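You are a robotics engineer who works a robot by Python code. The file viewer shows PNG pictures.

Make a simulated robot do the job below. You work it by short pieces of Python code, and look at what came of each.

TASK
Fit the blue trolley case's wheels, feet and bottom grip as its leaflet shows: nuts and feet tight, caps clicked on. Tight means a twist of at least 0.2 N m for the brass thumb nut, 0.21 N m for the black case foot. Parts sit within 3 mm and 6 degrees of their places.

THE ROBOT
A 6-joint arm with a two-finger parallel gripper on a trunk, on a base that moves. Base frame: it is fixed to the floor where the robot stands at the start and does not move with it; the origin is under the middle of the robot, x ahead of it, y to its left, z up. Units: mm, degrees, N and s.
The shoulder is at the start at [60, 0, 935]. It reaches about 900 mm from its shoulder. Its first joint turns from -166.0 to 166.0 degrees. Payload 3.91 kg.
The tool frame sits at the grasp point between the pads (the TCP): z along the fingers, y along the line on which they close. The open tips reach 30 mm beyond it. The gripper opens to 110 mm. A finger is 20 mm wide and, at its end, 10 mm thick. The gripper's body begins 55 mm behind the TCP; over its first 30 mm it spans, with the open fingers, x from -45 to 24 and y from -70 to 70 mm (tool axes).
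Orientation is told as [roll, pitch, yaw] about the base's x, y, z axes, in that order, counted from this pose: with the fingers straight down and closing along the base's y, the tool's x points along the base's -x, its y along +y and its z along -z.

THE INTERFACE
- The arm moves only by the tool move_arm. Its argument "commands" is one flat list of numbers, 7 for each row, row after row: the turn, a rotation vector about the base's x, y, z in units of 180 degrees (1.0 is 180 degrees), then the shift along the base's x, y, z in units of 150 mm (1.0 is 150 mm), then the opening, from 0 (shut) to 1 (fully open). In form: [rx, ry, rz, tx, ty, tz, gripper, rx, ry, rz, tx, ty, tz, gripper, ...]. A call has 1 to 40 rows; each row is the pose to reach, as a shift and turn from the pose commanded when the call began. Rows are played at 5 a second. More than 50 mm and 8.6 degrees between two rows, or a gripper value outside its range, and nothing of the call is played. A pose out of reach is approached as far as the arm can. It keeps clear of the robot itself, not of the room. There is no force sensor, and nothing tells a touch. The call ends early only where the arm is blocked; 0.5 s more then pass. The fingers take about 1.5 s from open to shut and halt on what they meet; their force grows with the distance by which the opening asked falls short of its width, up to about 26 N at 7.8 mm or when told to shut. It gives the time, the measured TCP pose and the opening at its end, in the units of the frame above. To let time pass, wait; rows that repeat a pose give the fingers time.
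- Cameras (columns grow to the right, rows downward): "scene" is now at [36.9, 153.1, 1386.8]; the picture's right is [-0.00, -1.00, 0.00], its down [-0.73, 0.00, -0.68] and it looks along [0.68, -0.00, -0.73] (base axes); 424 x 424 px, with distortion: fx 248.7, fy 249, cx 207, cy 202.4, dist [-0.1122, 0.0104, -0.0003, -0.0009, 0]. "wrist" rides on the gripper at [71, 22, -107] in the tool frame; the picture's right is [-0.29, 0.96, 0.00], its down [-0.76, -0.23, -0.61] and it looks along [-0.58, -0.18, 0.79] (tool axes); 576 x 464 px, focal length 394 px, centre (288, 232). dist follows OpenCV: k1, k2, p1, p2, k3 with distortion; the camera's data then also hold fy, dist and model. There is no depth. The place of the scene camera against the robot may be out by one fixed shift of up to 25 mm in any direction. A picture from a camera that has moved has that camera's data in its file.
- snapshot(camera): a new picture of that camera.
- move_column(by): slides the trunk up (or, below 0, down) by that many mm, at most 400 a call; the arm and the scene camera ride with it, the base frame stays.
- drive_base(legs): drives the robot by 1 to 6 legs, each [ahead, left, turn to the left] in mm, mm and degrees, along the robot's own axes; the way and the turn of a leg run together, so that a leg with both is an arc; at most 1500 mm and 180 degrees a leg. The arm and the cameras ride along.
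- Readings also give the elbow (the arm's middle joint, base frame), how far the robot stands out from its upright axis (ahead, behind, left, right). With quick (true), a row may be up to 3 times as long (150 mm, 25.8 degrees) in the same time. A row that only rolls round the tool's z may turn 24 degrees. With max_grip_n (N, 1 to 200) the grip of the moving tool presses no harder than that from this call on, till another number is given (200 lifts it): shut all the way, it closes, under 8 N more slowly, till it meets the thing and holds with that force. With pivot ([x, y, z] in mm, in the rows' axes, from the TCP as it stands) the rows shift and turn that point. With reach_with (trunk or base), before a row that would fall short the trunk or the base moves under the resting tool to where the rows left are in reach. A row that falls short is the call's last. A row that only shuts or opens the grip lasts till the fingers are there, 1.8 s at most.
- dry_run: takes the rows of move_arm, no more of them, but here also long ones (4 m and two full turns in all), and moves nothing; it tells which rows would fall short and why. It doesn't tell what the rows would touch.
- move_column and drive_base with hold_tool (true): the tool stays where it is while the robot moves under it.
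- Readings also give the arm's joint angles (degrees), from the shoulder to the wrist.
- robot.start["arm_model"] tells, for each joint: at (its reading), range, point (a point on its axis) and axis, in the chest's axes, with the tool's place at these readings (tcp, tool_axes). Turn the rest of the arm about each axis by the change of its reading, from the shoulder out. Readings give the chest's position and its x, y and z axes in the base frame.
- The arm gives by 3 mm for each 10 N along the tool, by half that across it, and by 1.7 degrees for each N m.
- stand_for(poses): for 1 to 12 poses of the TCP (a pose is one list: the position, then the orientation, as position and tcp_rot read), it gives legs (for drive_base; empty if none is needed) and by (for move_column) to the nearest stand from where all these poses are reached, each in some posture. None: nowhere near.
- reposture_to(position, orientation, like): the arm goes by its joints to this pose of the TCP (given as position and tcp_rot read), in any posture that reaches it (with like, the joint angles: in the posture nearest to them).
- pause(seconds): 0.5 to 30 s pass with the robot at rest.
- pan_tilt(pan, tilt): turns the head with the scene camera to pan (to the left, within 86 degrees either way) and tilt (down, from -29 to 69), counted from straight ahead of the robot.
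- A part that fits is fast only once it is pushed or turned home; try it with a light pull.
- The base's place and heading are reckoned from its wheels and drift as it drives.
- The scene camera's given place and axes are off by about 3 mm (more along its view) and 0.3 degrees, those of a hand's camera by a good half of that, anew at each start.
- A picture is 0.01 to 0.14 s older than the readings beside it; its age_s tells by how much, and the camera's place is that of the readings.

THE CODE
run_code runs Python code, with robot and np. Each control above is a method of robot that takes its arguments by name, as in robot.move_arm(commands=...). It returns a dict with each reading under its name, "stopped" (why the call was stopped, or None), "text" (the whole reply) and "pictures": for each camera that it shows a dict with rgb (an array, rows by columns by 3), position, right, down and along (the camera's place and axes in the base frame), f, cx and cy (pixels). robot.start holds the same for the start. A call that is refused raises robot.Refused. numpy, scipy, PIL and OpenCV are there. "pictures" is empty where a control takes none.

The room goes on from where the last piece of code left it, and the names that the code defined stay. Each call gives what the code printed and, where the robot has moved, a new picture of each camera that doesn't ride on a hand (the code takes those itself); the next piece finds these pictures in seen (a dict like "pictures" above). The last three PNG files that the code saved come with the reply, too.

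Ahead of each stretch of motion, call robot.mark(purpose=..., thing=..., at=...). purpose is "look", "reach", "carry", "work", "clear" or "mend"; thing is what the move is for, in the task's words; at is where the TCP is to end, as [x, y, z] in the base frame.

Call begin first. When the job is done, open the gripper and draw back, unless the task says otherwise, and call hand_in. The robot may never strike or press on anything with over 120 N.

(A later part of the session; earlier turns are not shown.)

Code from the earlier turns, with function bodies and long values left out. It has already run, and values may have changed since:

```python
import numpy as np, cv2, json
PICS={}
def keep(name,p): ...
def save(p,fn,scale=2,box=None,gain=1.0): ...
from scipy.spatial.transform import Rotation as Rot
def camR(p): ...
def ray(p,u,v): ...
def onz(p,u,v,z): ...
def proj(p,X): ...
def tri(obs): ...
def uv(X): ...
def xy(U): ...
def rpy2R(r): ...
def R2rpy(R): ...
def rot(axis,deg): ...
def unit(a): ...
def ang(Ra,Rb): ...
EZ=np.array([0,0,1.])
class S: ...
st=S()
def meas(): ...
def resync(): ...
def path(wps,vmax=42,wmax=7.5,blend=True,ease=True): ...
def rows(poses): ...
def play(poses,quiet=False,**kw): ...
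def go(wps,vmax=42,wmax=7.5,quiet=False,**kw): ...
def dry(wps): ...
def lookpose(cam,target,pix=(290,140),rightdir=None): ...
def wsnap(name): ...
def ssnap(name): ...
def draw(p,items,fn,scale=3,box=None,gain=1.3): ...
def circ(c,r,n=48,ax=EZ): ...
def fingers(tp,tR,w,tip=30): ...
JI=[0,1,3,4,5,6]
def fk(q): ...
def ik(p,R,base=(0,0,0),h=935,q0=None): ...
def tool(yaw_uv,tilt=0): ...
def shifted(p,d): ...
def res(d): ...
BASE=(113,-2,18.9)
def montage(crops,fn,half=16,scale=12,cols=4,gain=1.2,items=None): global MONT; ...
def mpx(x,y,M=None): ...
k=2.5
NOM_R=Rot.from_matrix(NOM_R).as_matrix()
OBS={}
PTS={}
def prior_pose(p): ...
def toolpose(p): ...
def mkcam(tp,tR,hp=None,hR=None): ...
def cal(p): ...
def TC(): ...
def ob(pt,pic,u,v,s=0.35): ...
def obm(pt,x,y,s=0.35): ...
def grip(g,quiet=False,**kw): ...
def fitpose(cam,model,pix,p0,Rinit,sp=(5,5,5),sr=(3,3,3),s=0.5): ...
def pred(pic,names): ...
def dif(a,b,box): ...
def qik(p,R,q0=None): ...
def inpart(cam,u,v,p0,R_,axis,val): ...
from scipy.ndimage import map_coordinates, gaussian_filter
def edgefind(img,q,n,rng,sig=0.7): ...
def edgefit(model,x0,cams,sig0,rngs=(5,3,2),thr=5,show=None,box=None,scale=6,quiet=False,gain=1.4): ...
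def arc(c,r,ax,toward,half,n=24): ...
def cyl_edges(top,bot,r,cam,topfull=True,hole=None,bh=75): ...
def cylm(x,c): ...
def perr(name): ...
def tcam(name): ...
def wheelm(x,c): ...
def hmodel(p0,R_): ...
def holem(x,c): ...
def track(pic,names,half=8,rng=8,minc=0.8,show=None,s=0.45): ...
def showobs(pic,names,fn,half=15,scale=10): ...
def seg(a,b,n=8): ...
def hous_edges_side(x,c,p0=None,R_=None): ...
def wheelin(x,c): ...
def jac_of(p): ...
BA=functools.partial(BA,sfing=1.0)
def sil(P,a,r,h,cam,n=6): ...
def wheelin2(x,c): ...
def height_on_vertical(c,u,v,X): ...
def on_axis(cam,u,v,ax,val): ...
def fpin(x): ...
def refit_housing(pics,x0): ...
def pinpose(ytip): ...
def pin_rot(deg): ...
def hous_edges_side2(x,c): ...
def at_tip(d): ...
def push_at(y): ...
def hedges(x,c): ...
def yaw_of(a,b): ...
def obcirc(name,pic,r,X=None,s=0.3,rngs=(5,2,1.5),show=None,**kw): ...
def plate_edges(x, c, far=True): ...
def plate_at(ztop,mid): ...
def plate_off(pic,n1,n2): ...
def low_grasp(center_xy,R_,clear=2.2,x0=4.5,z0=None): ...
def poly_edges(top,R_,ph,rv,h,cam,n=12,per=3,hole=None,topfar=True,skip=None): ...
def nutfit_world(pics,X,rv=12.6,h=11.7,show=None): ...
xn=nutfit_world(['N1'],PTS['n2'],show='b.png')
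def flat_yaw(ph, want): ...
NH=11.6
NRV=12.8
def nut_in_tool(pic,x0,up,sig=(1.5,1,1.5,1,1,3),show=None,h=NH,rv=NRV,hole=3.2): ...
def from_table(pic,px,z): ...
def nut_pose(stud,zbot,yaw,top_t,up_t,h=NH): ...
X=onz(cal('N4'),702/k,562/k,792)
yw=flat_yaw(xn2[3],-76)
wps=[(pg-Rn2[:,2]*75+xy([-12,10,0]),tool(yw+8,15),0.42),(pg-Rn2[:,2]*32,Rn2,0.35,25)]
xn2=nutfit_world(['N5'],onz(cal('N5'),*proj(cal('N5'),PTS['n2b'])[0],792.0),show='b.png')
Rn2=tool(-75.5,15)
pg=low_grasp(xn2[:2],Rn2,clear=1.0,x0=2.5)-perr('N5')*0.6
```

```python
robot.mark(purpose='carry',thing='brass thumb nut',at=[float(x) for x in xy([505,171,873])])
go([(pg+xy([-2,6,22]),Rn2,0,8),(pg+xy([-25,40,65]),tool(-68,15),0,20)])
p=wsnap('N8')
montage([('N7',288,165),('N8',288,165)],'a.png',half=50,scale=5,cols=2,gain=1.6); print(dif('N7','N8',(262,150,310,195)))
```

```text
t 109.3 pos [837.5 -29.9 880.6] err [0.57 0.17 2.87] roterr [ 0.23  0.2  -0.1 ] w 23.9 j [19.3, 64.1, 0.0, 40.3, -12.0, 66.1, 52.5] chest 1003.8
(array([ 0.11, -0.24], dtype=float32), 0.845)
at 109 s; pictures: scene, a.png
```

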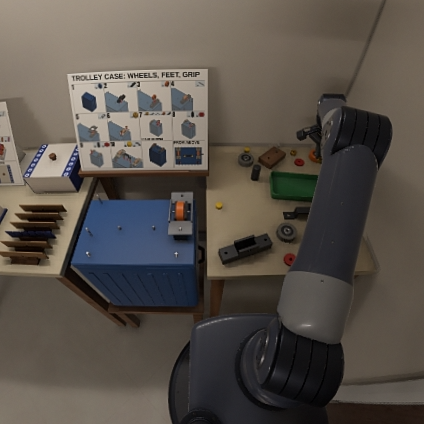

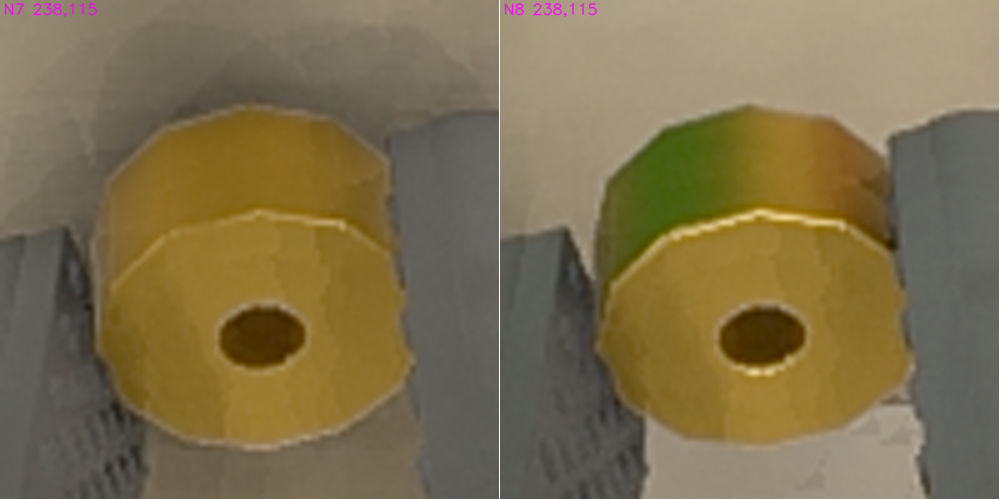

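```python
obcirc('n3','N6',3.2); obcirc('or2','N6',4.4); BA(verbose=False)
t0,up=from_table('N6',(238+262/5,115+336/5),792.0); print(t0,up)
xnt,nup=nut_in_tool('N6',np.r_[t0,0,0,0],up,sig=(0.5,0.5,0.5,0.3,0.3,3))
S2=PTS['sR2t']
ph,Rh=nut_pose(S2,S2[2]+14,70,xnt[:3],nup); print(Rh@nup,qik(ph,Rh))
wps=[(xy([700,-190,915]),tool(-38,15),0),(xy([535,120,920]),tool(55,15),0),(ph+[0,0,12],Rh,0,25),(ph,Rh,0,10)]
go(wps,vmax=36)
p=wsnap('N9'); save(p,'a.png',2.5,gain=1.3)
print(dif('N7','N9',(272,168,308,195)))
track('N9',['sR2t','fRt','gLt']); BA(only=['sR2t'])
```

```text
circ n3 N6 r 3.17 dpx [ 0.15 -0.68]
  circ or2 N6 r 4.41 dpx [-0.13 -0.79]
HE [ 2.55 -0.53 -2.35  0.04 -0.03  0.03] f -0.0 dq [-0. -0. -0. -0. -0.  0.] fing [-0.17  0.74 -0.89] chi2 125.8 px 0.15 tool px 0.77 pose rms [0.44 0.38 0.35 0.02 0.02 0.02]
[ 0.21  0.05 21.66] [-0.26 -0.   -0.97]
edgefit [ 0.2  -0.05 21.42 -0.47 -0.17 -0.6 ] n 75 med 0.17 inl 0.93
[ 0.01 -0.    1.  ] (array([-27.,  27., 107.,  17.,  37., -56.]), np.float64(0.0), 369)
t 114.7 pos [424.5 326.8 890.4] err [ 2.85  0.94 -0.18] roterr [0.07 0.1  0.13] w 23.9 j [-26.8, 27.0, 0.0, 106.3, 17.0, 37.3, -56.2] chest 1003.4
(array([ 0.08, -0.32], dtype=float32), 0.911)
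  trk N9 sR2t 0.39 [ 4.5 -3.5] H10 REJ
  trk N9 fRt 0.98 [-3.    0.25] N3 
  trk N9 gLt 0.39 [-0.75  3.75] N3 REJ
HE [ 2.5  -0.52 -2.34  0.04 -0.03  0.02] f -0.0 dq [-0. -0. -0. -0. -0.  0.] fing [-0.18  0.73 -0.94] chi2 129.8 px 0.15 tool px 0.79 pose rms [0.46 0.37 0.35 0.01 0.02 0.02]
  sR2t [506.66 175.66 844.16] [0.17 0.2  0.29]
at 115 s; pictures: scene, a.png
```

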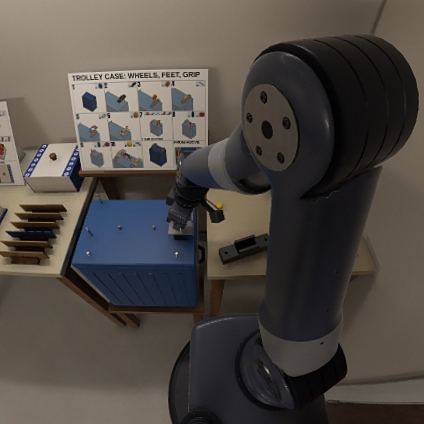

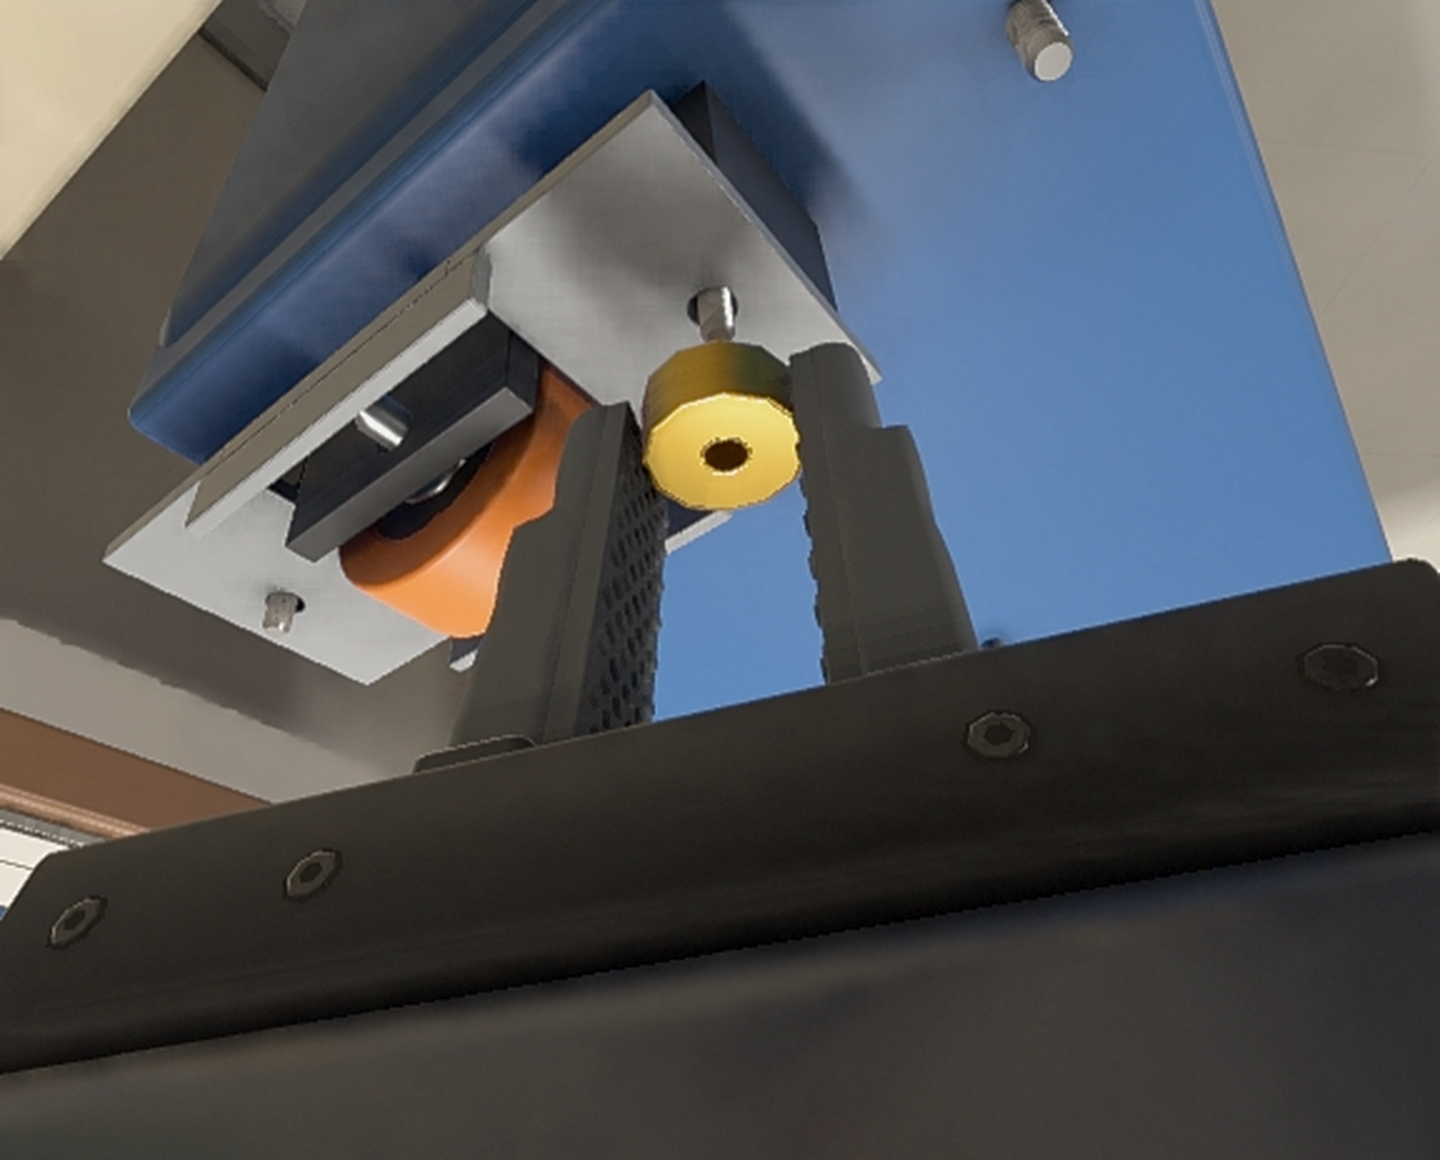

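```python
montage([('N3',632/k,78/k),('N9',650/k,95/k),('P6',483/k,28/k),('P6',683/k,45/k),('N3',82/k,548/k),('N9',104/k,560/k),('P6',763/k,641/k),('P6',869/k,580/k),('N3',357/k,659/k),('N9',369/k,684/k),('P6',1014/k,567/k),('N9',718/k,325/k,[([PTS['sR2t']],(255,0,0)),(circ(PTS['sR2t']-[0,0,5],3.3),(0,255,0))])],'a.png',half=14,scale=11)
```

```text
at 115 s; pictures: a.png
```

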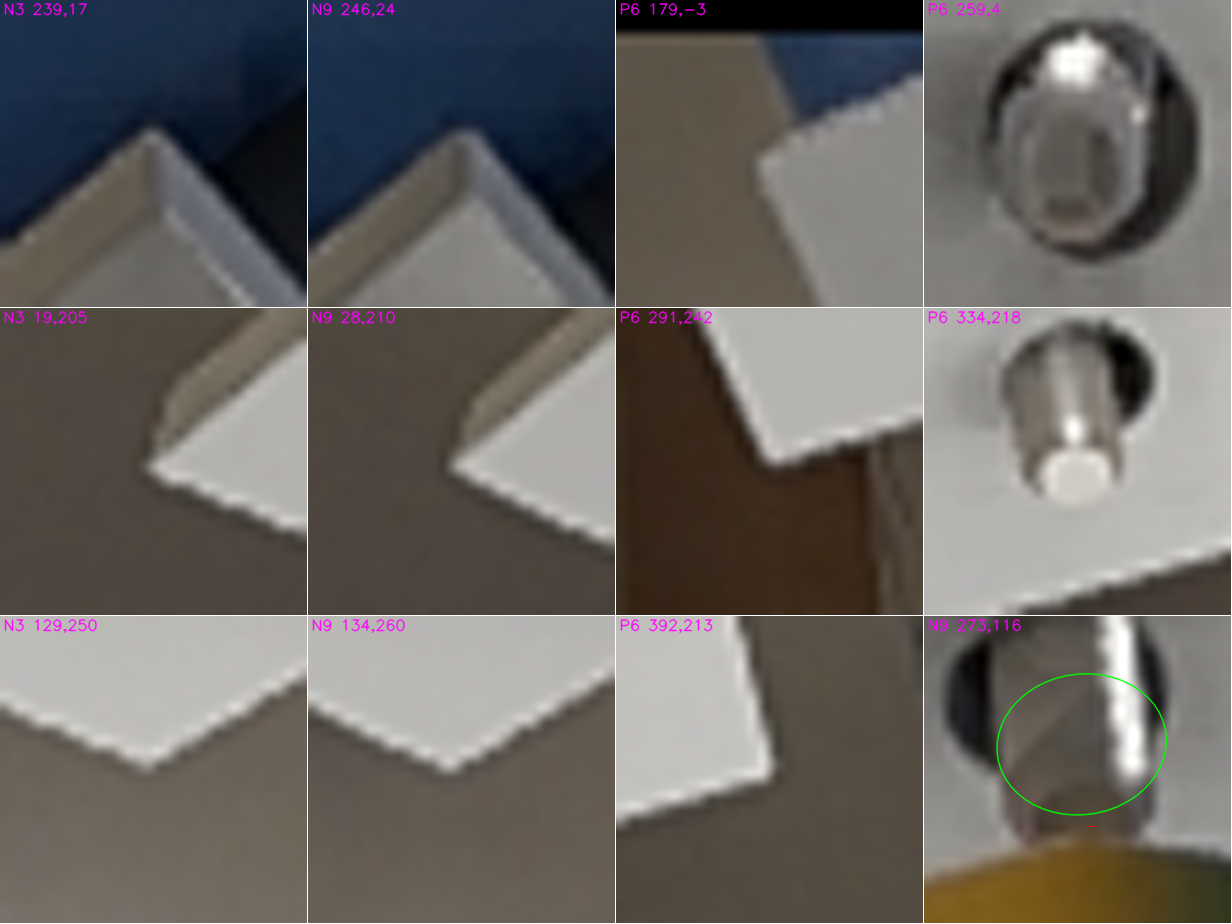

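```python
for a in [('pR_a',161,204),('pR_a',469,198),('pR_a',755,163),('sR2t',1066,170,.6),('pR_b',145,468),('pR_b',449,466),('pR_b',767,468),('sR1t',1075,476),('pR_c',147,773),('pR_c',449,775),('pR_c',776,776)]: obm(*a)
BA(only=['sR','pR'])
S2=PTS['sR2t']
def nut_off(pic,stud):
    tp,tR=toolpose(PICS[pic]); o=tp+tR@(xnt[:3]-nup*NH)-stud; print('nut underside - tip',uv(o),'tilt',(tR@nup)[:2]*57.3); return o
o=nut_off('N9',S2)
q=st.p-np.r_[o[:2],0]
go([(q-[0,0,o[2]-6],st.R,0,6),(q-[0,0,o[2]+3],st.R,0,4)])
p=wsnap('N10'); save(p,'a.png',2.5,gain=1.3)
print(dif('N9','N10',(272,168,308,195)))
track('N10',['fRt','pR_a','pR_b','pR_c']); BA(verbose=False); o=nut_off('N10',PTS['sR2t'])
```

```text
HE [ 2.48 -0.48 -2.37  0.05 -0.02  0.02] f -0.0 dq [-0. -0. -0. -0. -0.  0.] fing [-0.18  0.74 -0.91] chi2 141.5 px 0.16 tool px 0.78 pose rms [0.48 0.37 0.36 0.02 0.02 0.02]
  sR2t [506.73 175.63 844.23] [0.16 0.2  0.28]
  sR1t [630.78 177.24 844.05] [0.18 0.22 0.29]
  sR2b [506.42 175.89 800.57] [0.89 0.46 2.9 ]
  pR_a [493.41 142.03 834.6 ] [0.2  0.25 0.49]
  pR_b [647.17 144.7  834.9 ] [0.54 0.35 0.55]
  pR_c [646.02 212.53 835.13] [0.48 0.49 0.55]
nut underside - tip [ 1.73  0.71 14.9 ] tilt [ 0.45 -0.12]
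t 116.2 pos [422.3 325.4 873. ] err [2.05 0.78 0.32] roterr [ 0.17 -0.   -0.  ] w 23.9 j [-26.8, 29.0, 0.0, 107.7, 18.3, 33.8, -57.8] chest 1003.4
(array([-0.05,  0.01], dtype=float32), 0.999)
  trk N10 fRt 0.98 [-1.75  2.5 ] N3 
  trk N10 pR_a 0.96 [-1.    1.75] N9 
  trk N10 pR_b 0.99 [0.5 0. ] N9 
  trk N10 pR_c 0.99 [-0.25  0.  ] N3 
HE [ 2.5  -0.46 -2.34  0.05 -0.02  0.02] f -0.0 dq [-0. -0. -0. -0. -0.  0.] fing [-0.18  0.75 -0.86] chi2 147.2 px 0.16 tool px 0.79 pose rms [0.49 0.38 0.36 0.02 0.02 0.02]
nut underside - tip [-0.31 -0.23 -3.41] tilt [ 0.38 -0.16]
at 116 s; pictures: scene, a.png
```

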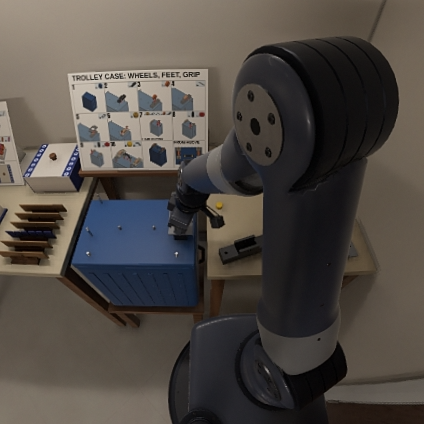

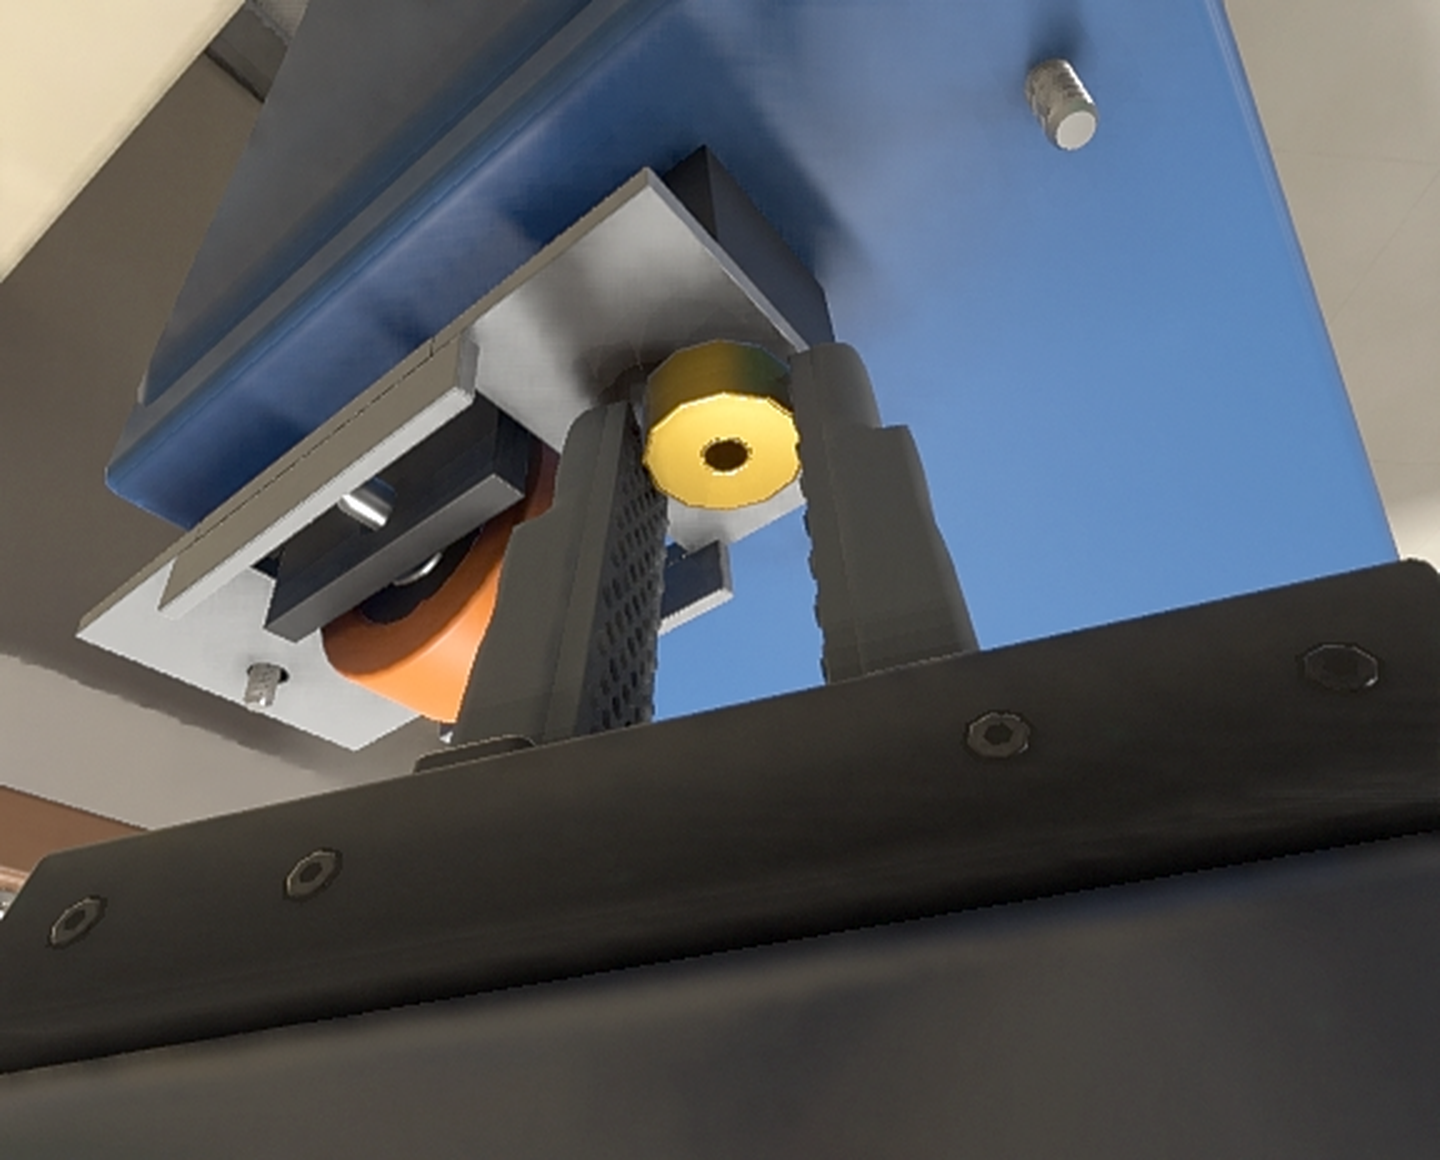

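```python
robot.mark(purpose='work',thing='brass thumb nut',at=[float(x) for x in st.p-[0,0,6]])
go([(st.p-[0,0,3.5],st.R,0,2)])
p=wsnap('N11')
print(dif('N9','N11',(272,168,308,195)))
track('N11',['fRt','pR_a','pR_b','pR_c']); BA(verbose=False); o=nut_off('N11',PTS['sR2t']); print(perr('N10'),perr('N11'))
montage([('N10',288,165),('N11',288,165)],'a.png',half=50,scale=5,cols=2,gain=1.6)
```

```text
t 117.1 pos [422.2 326.1 873.1] err [1.95 1.48 3.92] roterr [ 0.16 -0.29  0.12] w 23.9 j [-26.9, 29.2, 0.0, 107.7, 18.3, 33.4, -57.8] chest 1003.5
(array([-0.07, -0.53], dtype=float32), 0.997)
  trk N11 fRt 0.99 [0.   1.75] N10 
  trk N11 pR_a 0.99 [0.5 1.5] N10 
  trk N11 pR_b 1.0 [1.25 0.75] N3 
  trk N11 pR_c 0.99 [0.75 0.75] N3 
HE [ 2.53 -0.45 -2.32  0.05 -0.02  0.03] f -0.0 dq [-0. -0. -0. -0. -0.  0.] fing [-0.17  0.77 -0.8 ] chi2 149.5 px 0.16 tool px 0.78 pose rms [0.48 0.38 0.35 0.02 0.02 0.02]
nut underside - tip [ 0.07 -0.24 -4.3 ] tilt [ 0.13 -0.22]
[1.44 0.95 0.5 ] [1.66 0.97 3.13]
at 117 s; pictures: scene, a.png
```

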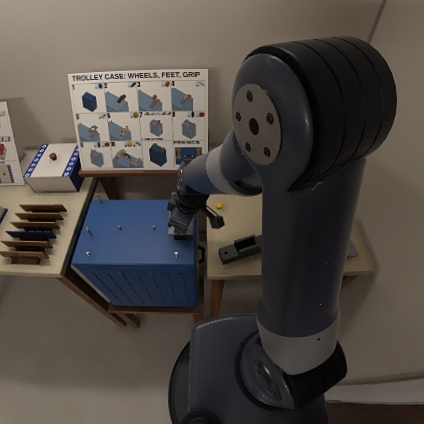

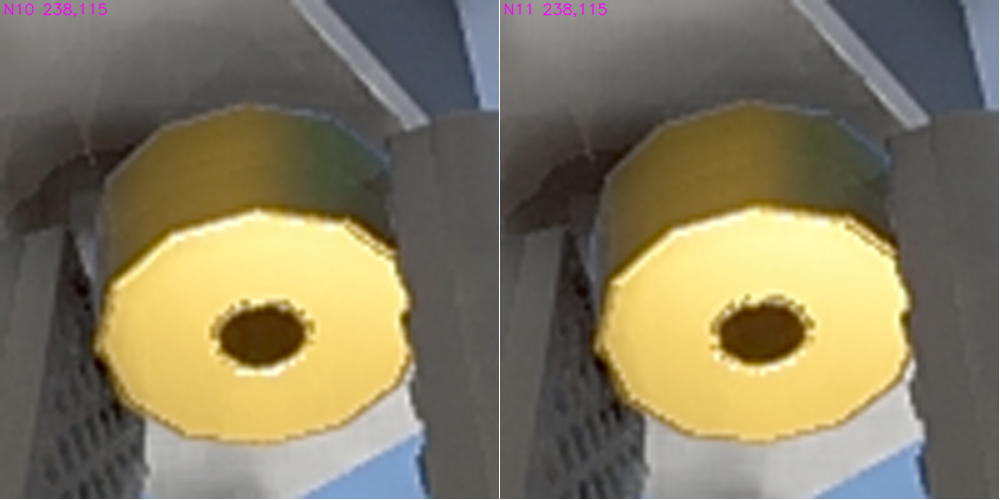

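```python
def screw_path(center_cmd,deg,dz,step=8.0,shift=np.zeros(3),g=0):
    n=int(np.ceil(abs(deg)/step))+1; w=np.ones(n); w[0]=w[-1]=0.5; s_=np.cumsum(w)/w.sum()
    c=np.array(center_cmd,float); out=[]
    for t in s_:
        Rr=rot(EZ,-deg*t); out.append((c+Rr@(st.p-c)+np.array([0,0,dz*t])+shift*min(1,2*t),Rr@st.R,g))
    return out
cc=st.p+st.R@xnt[:3]
ps=screw_path(cc,180,0,shift=np.array([0.7,0.3,0.3]))
print(robot.dry_run(commands=rows(ps))['text'])
play(ps)
p=wsnap('N12'); save(p,'a.png',2.5,gain=1.3)
print(dif('N11','N12',(272,168,308,195))); o=nut_off('N12',PTS['sR2t'])
```

```text
every row is in reach
t 122.3 pos [422.8 337.6 871.9] err [1.57 2.32 2.42] roterr [-0.07 -0.1   0.13] w 23.9 j [-37.0, 39.2, 0.0, 89.7, -9.0, 63.5, 151.5] chest 1003.4
(array([-0.1 , -0.42], dtype=float32), 0.783)
nut underside - tip [ 0.8   1.44 -5.25] tilt [-0.48  0.05]
at 122 s; pictures: scene, a.png
```

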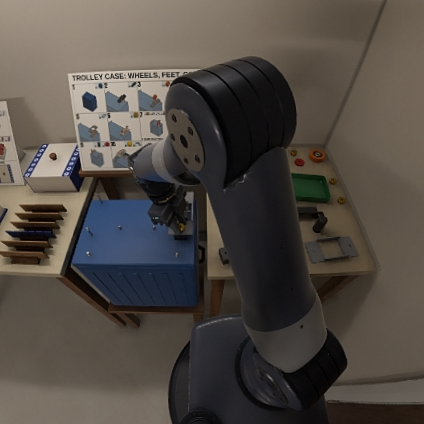

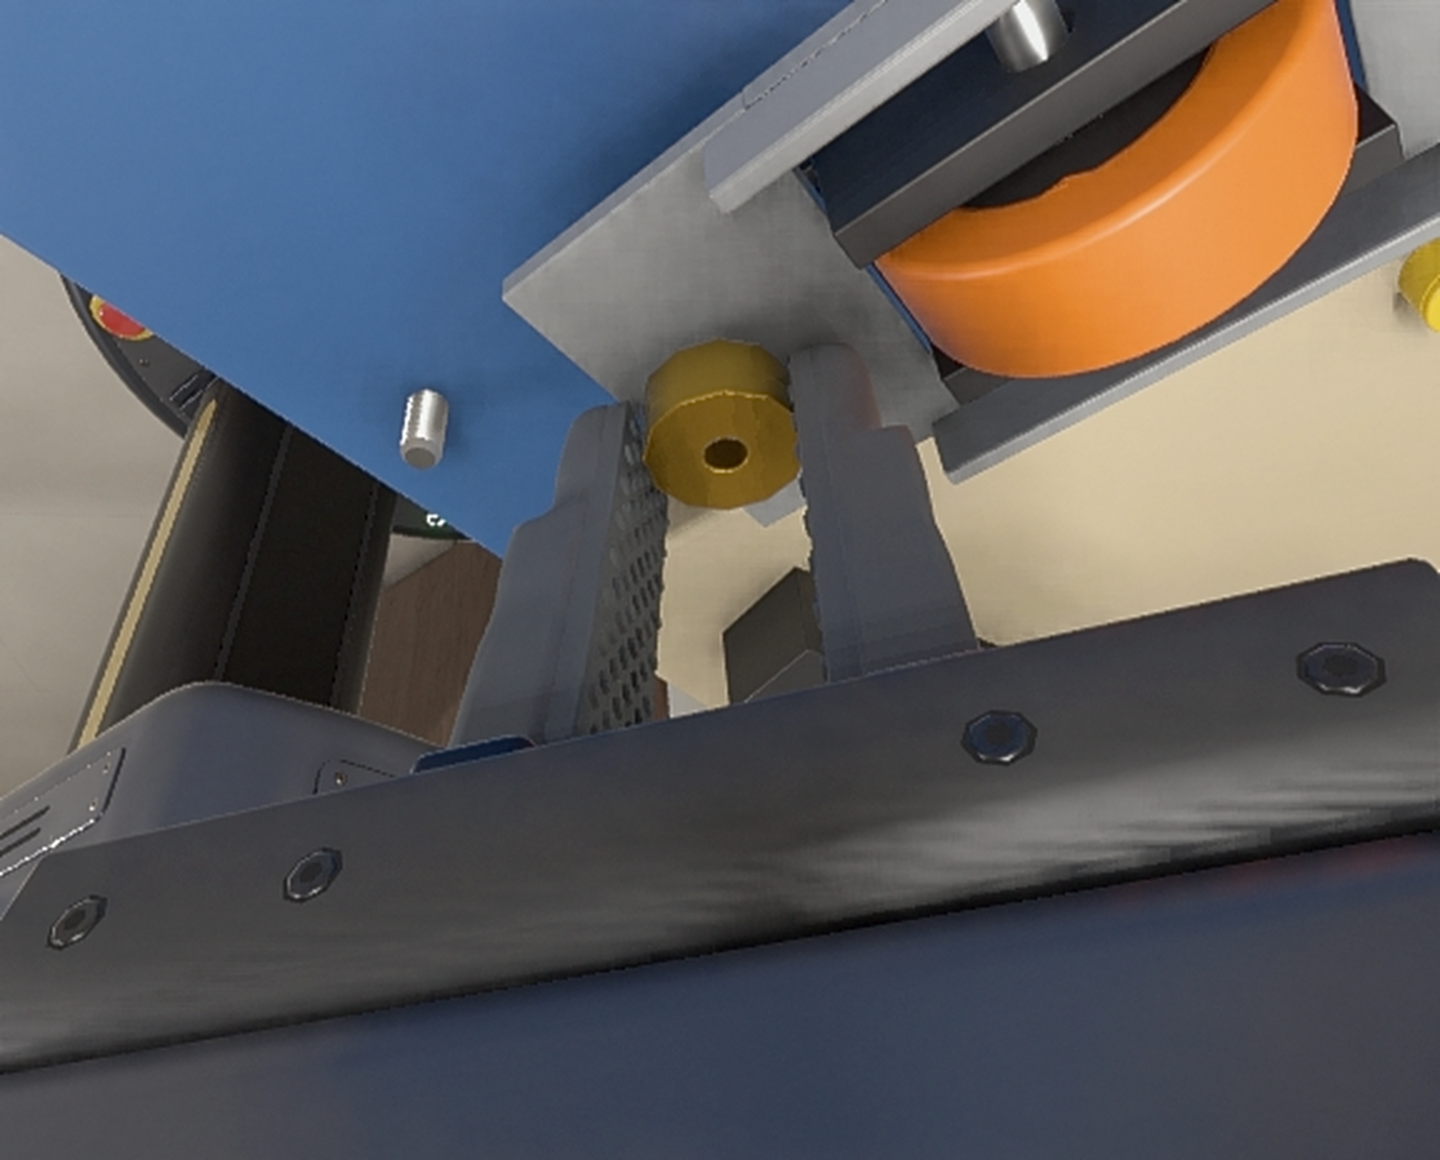

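```python
track('N12',['fRt','pR_a']); 
montage(pred('N12',['fRt','pR_a']),'b.png',half=14,scale=11,cols=2)
ZP=834.8
def roll_path(yaw0,yaw1,dz=0,g=None,step=23.0):
    n=int(np.ceil(abs(yaw1-yaw0)/step))+1; w=np.ones(n); w[0]=w[-1]=0.5; s_=np.cumsum(w)/w.sum()
    return [(st.p+[0,0,dz*t],tool(yaw0+(yaw1-yaw0)*t),st.g if g is None else g) for t in s_]
S2=PTS['sR2t']; E0=np.array([1.0,0.9,0.3])
grip(0.30)
pv=np.r_[S2[:2],ZP+4.2+31.2]-E0
go([(pv,tool(-95),0.30)])
play(roll_path(-95,190))
p=wsnap('N13'); save(p,'a.png',2.5,gain=1.3)
```

```text
trk N12 fRt 0.12 [-8.    0.75] W6 REJ
  trk N12 pR_a 0.71 [-3.5   5.75] N10 REJ
t 122.9 pos [421.8 335.9 869.7] err [0.57 0.62 0.22] roterr [-0.17 -0.19  0.15] w 33.1 j [-36.9, 39.4, 0.0, 89.8, -9.1, 63.3, 151.6] chest 1003.3
t 124.1 pos [422.7 331.5 871.2] err [1.76 1.3  1.3 ] roterr [-0.02 -0.32 -0.1 ] w 33.1 j [-32.5, 33.4, 0.0, 99.0, -0.4, 47.5, 127.8] chest 1003.4
t 127.3 pos [422.6 330.1 869.9] err [ 1.66 -0.1  -0.  ] roterr [-0.17 -0.1   0.2 ] w 33.1 j [-32.5, 33.6, 0.0, 99.0, -0.1, 47.6, -157.8] chest 1003.4
at 127 s; pictures: scene, b.png, a.png
```

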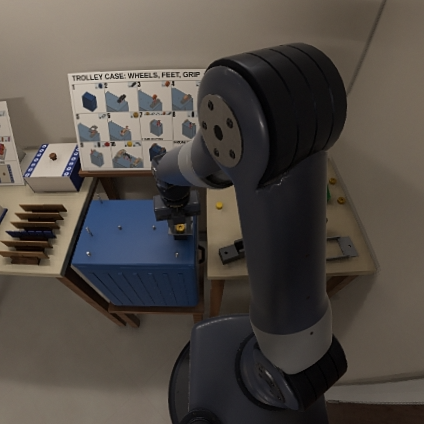

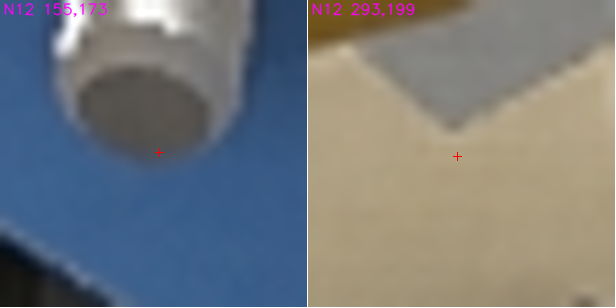

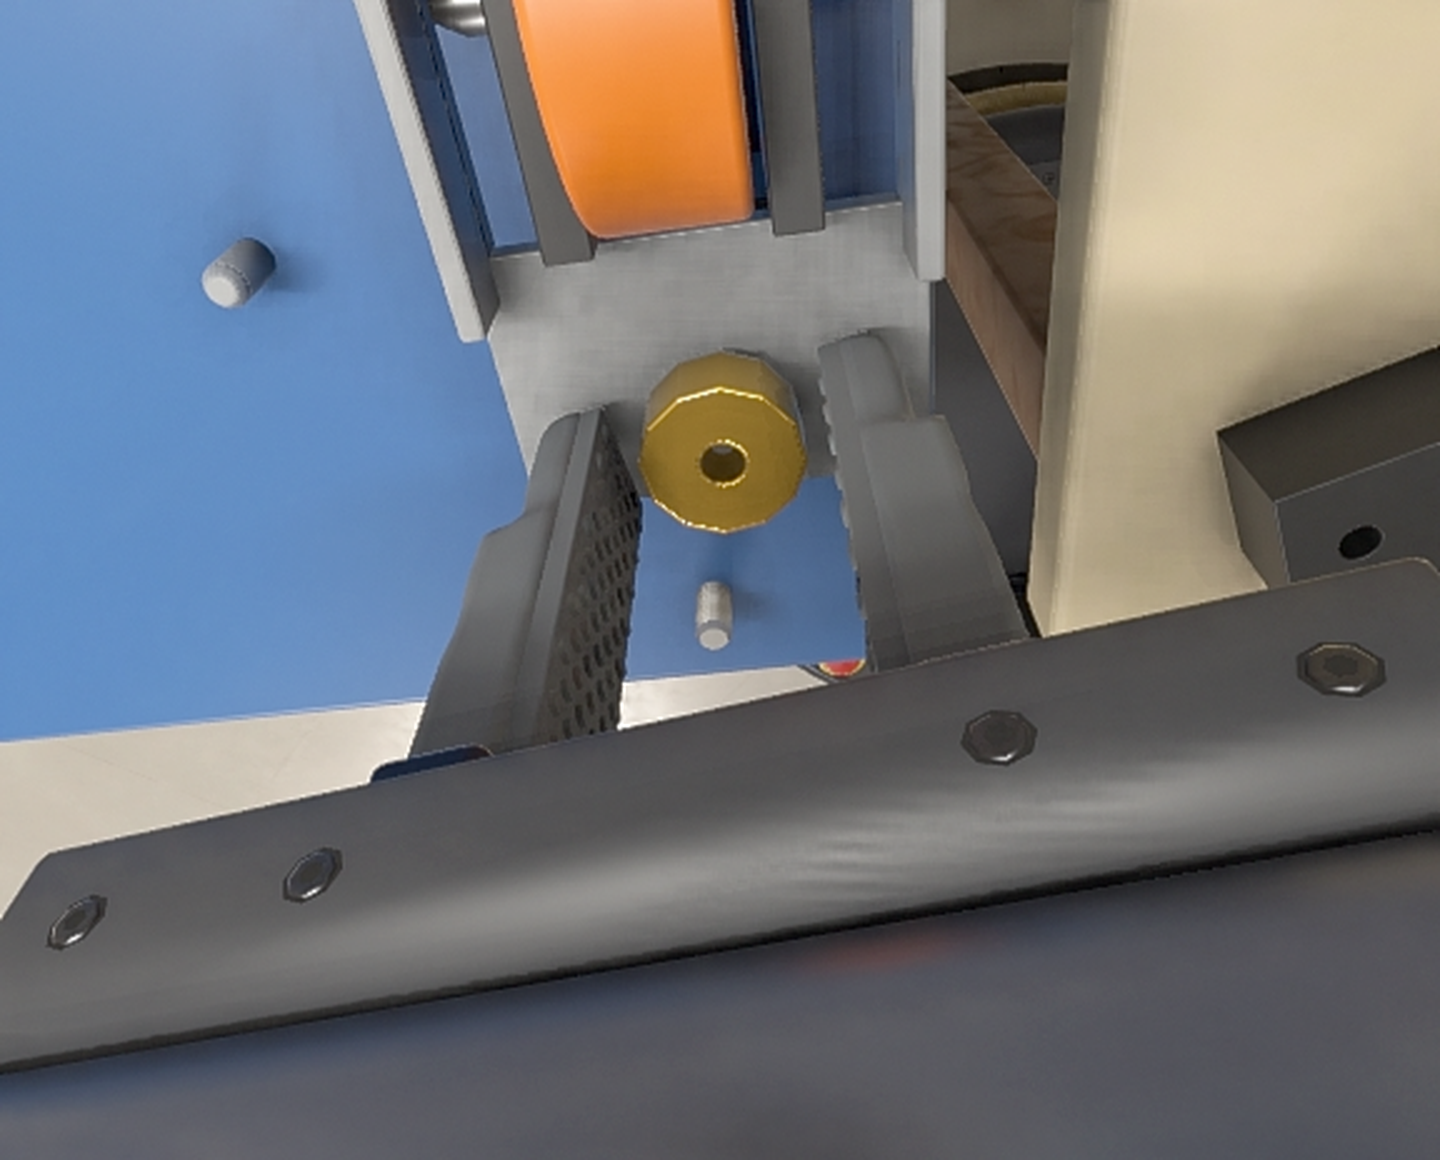

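```python
obm('fRt',143,110); obm('pR_a',453,133)
montage(pred('N13',['fRt','gRt'])+[('N13',1359/k,541/k),('N13',1217/k,433/k)],'b.png',half=14,scale=11,cols=4)
obcirc('fRt','N13',2.9,rngs=(3,1.5,1.5)); 
ob('gRt','N13',222.5/k,290/k,0.6)
BA(only=['sR','fR','gR'])
S2=PTS['sR2t']
def nut_on_stud(pic,stud,z0,ph0,show=None,sxy=0.15):
    c=cal(pic); d=unit((c['position']-stud)[:2]); t=np.radians(ph0+(np.arange(12)+.5)*30); near=[i for i in range(12) if np.cos(t[i])*d[0]+np.sin(t[i])*d[1]>0.35]
    def m(x,c):
        L,V=poly_edges(x[:3],np.eye(3),x[3],NRV,NH,c)
        return L+[seg(V[i]-[0,0,NH],V[i+1]-[0,0,NH],3) for i in near]+[arc(x[:3],3.2,EZ,c['position'],170,20)]
    x=edgefit(m,[stud[0],stud[1],z0,ph0],[c],[sxy,sxy,3,8],rngs=(4,2,1.5),show=show)
    print('nut gap above plate',round(x[2]-NH-ZP,2),'xy off',x[:2]-stud[:2]); return x
xs=nut_on_stud('N13',S2,ZP+4+NH,(19+190+90-15)%30,show='a.png'); print(flat_yaw(xs[3],190),perr('N13'))
```

```text
circ fRt N13 r 3.0 dpx [-1.04 -0.69]
HE [ 2.4  -0.45 -2.18  0.03 -0.02  0.02] f -0.0 dq [-0. -0.  0.  0. -0.  0.] fing [-0.2   0.72 -0.82] chi2 161.1 px 0.16 tool px 0.85 pose rms [0.46 0.42 0.37 0.02 0.02 0.02]
  sR2t [506.86 175.81 843.97] [0.14 0.17 0.26]
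  sR1t [630.95 177.43 843.81] [0.17 0.2  0.27]
  gRt [529.82 259.02 814.4 ] [0.16 0.23 0.31]
  fRt [442.67 184.98 815.62] [0.21 0.17 0.28]
  sR2b [506.6  176.06 800.1 ] [0.88 0.46 2.89]
edgefit [421.96 331.22 849.97  14.62] n 68 med 0.28 inl 0.99
nut gap above plate 3.57 xy off [-0.05 -0.03]
190.61756571888128 [ 0.97  0.74 -0.51]
at 127 s; pictures: b.png, a.png
```

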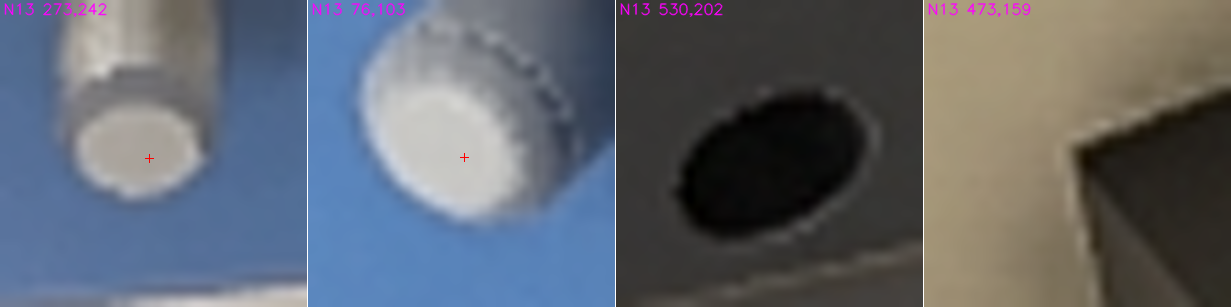

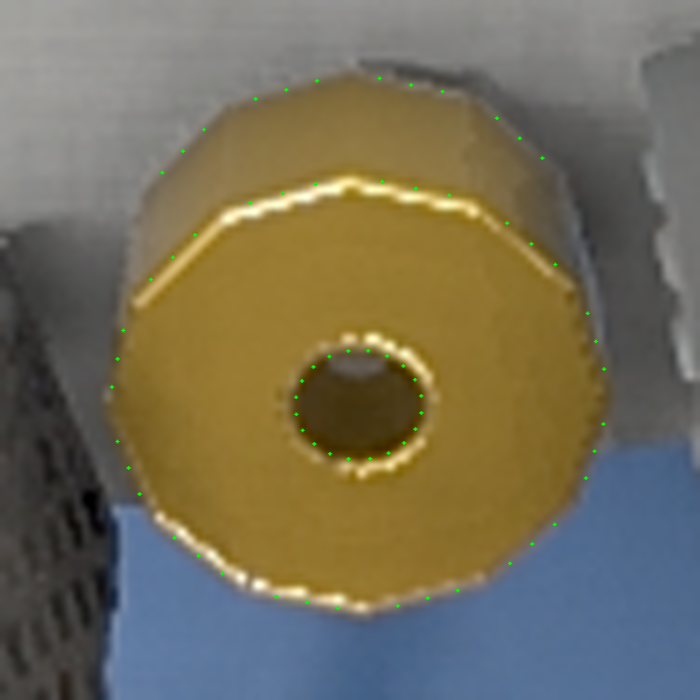

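```python
ZP=834.55
GN=0.175
play([(st.p.copy(),tool(190.5),GN)]*2)
play(roll_path(190.5,-135,dz=-2.0))
p=wsnap('N14'); save(p,'a.png',2.5,gain=1.3)
print(dif('N13','N14',(272,168,308,200)),perr('N14'))
```

```text
t 127.8 pos [421.3 330.9 870.8] err [0.36 0.7  0.9 ] roterr [-0.36  0.03  0.  ] w 24.3 j [-32.6, 33.5, 0.0, 99.0, -0.2, 47.7, -158.0] chest 1003.4
t 131.5 pos [421.9 330.5 869.3] err [0.96 0.3  1.4 ] roterr [-0.31  0.04 -0.2 ] w 24.1 j [-32.6, 33.7, 0.0, 99.0, -0.3, 47.5, 167.8] chest 1003.4
(array([ 0.58, -1.92], dtype=float32), 0.752) [1.13 0.41 1.24]
at 131 s; pictures: scene, a.png
```

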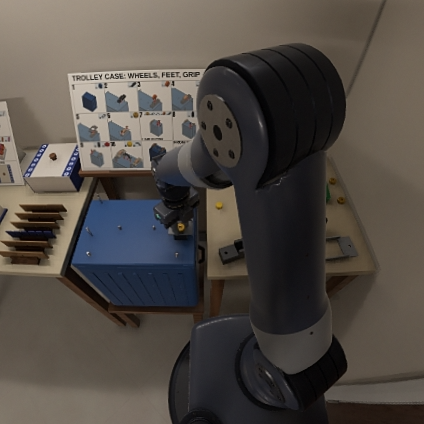

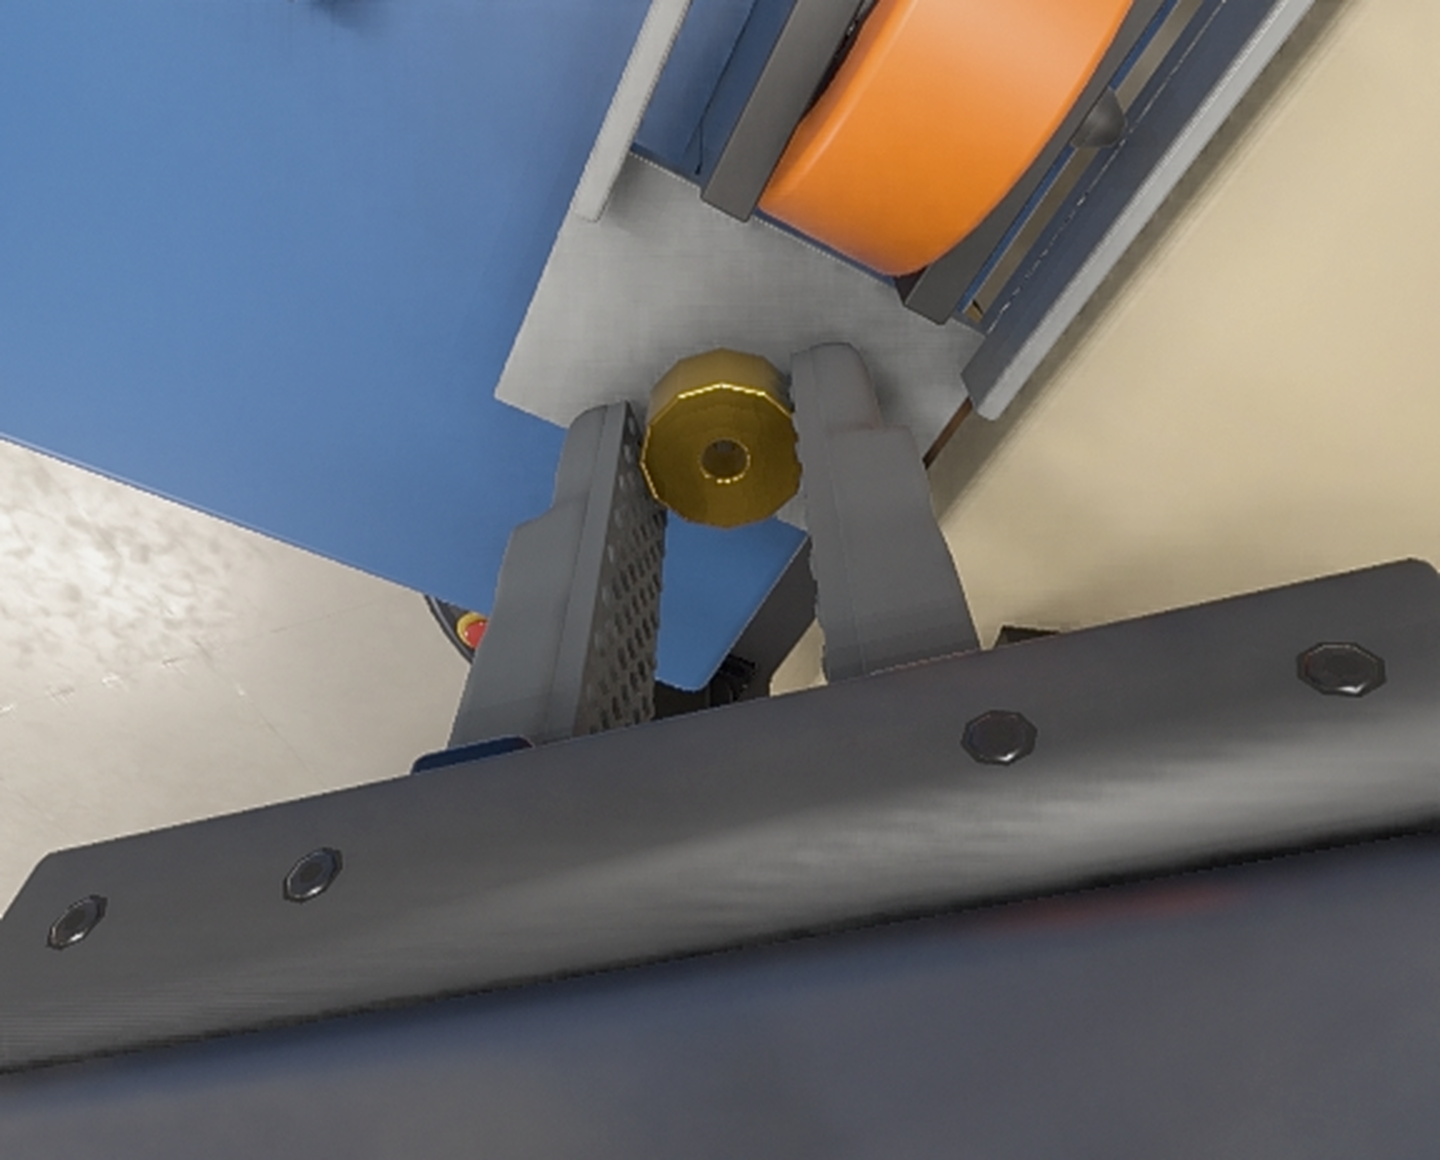

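```python
def wind_back(y0,y1,g=0.30,dz=0):
    grip(g,quiet=True); play(roll_path(y0,y1,dz=dz,g=g))
wind_back(-135,195)
p=wsnap('N15'); track('N15',['fRt','gRt']); BA(verbose=False); S2=PTS['sR2t']
xs=nut_on_stud('N15',S2,ZP+2.3+NH,(19+195+90-15)%30,show='a.png'); print(flat_yaw(xs[3],195),perr('N15'))
```

```text
t 135.8 pos [422.9 331.4 868.4] err [1.96 1.2  0.5 ] roterr [-0.11 -0.19 -0.  ] w 32.9 j [-32.5, 33.7, 0.0, 99.1, -0.3, 47.1, -162.5] chest 1003.4
  trk N15 fRt 0.95 [-0.75  0.  ] N13 
  trk N15 gRt 0.99 [-1.75 -0.5 ] N13 
HE [ 2.37 -0.43 -2.14  0.03 -0.02  0.02] f -0.0 dq [-0. -0.  0.  0. -0.  0.] fing [-0.21  0.71 -0.81] chi2 162.4 px 0.16 tool px 0.87 pose rms [0.46 0.42 0.37 0.02 0.02 0.02]
edgefit [421.92 331.2  849.1   18.36] n 68 med 0.18 inl 1.0
nut gap above plate 2.95 xy off [-0.1 -0.1]
194.3554531596925 [1.12 0.88 0.32]
at 136 s; pictures: scene, a.png
```

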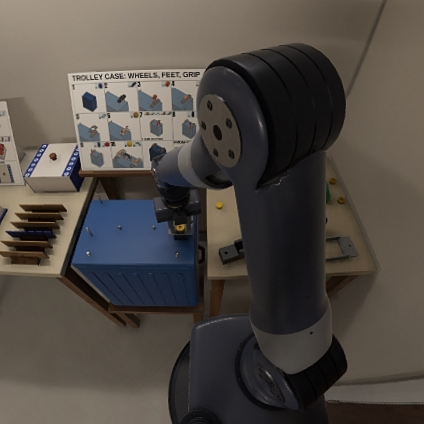

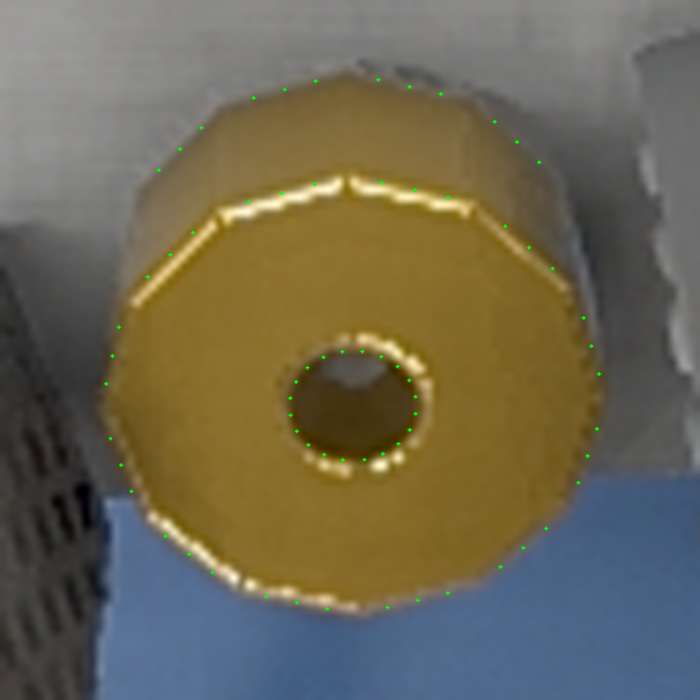

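```python
CNT=[100]
def twist(pic):
    p=PICS[pic]; R1=p['tR']; R2=camR(p)@NOM_R.T
    a=[np.degrees(Rot.from_matrix(R@p['cR'].T).as_rotvec())[2] for R in(R1,R2)]
    j=p['j']; _,Rf,_=fk([j[i] for i in JI]); a.append(np.degrees(Rot.from_matrix(rot(EZ,BASE[2])@Rf@p['cR'].T).as_rotvec())[2])
    return np.array(a)
def phase_in_tool(pic,z=19.5,show=None,**kw):
    best=None; img=gaussian_filter(PICS[pic]['rgb'].astype(float),(0.6,0.6,0))
    c=tcam(pic); up=np.array([0,0,-1.])
    xc=edgefit(lambda x,c:[arc(x[:3],3.2,up,[100,0,0],170,24),arc(x[:3],12.55,up,[100,0,0],60,16),arc(x[:3],12.55,up,[-100,0,0],50,12)],[0,0,z],[c],[0.4,0.4,3],rngs=(5,3,2),quiet=True)
    sc=[]
    for ph in range(-15,15):
        t=np.radians(15+ph+np.arange(13)*30); V=xc+NRV*np.stack([-np.cos(t),np.sin(t),0*t],1)
        Q=[proj(c,seg(V[i],V[i+1],7)) for i in(0,1,3,4,5,6,7,9,10,11)]
        N=np.vstack([np.tile(unit(q[-1]-q[0])[::-1]*[1,-1],(len(q),1)) for q in Q]); s_,g=edgefind(img,np.vstack(Q),N,2)
        s_=s_.reshape(-1,7); sc.append(np.mean(np.minimum(np.abs(s_-np.median(s_,1)[:,None]),0.8)))
    return int(np.argmin(sc))-15,xc
def stroke(y0,y1,dz,g=GN,z=19.5):
    play([(st.p.copy(),tool(y0),g)]*2,quiet=True); play(roll_path(y0,y1,dz=dz,g=g),quiet=True)
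    CNT[0]+=1; n=f'T{CNT[0]}'; wsnap(n); ph,xc=phase_in_tool(n,z); tw=twist(n)
    print(n,'t',st.last['time_s'],'w',st.last['gripper_width'],'twist',tw,'phase',ph,'top',xc,'err',perr(n),'z',st.p[2].round(1)); return n,tw,ph
for n in ['N13','N14','N15']: print(n,twist(n),phase_in_tool(n))
n,tw,ph=stroke(194.5,-135.5,-0.8)
if abs(ph)<4 and tw[:2].mean()<0.3:
    wind_back(-135.5,194.5); n,tw,ph=stroke(194.5,-135.5,-1.0)
montage([('N14',288,175),(n,288,175)],'a.png',half=50,scale=6,cols=2,gain=1.6)
```

```text
N13 [0.2  0.14 0.27] (0, array([-0.18, -0.42, 20.12]))
N14 [-0.2  -0.32 -0.09] (1, array([-0.58, -0.21, 21.71]))
N15 [-0.    0.01  0.11] (0, array([-0.3 , -0.3 , 19.47]))
T101 t 139.9 w 24.3 twist [-0.3  -0.31 -0.09] phase 1 top [-2.27 -0.47 22.91] err [ 0.72  1.14 -0.33] z 867.1
t 144.1 pos [423.6 330.4 867.8] err [2.66 0.2  0.7 ] roterr [-0.11 -0.19  0.1 ] w 33.2 j [-32.7, 33.6, 0.0, 99.3, -0.5, 46.9, -161.8] chest 1003.4
T102 t 148.5 w 24.3 twist [-0.2  -0.15 -0.13] phase 1 top [-2.44 -0.61 24.33] err [1.11 0.34 0.78] z 866.1
at 148 s; pictures: scene, a.png
```

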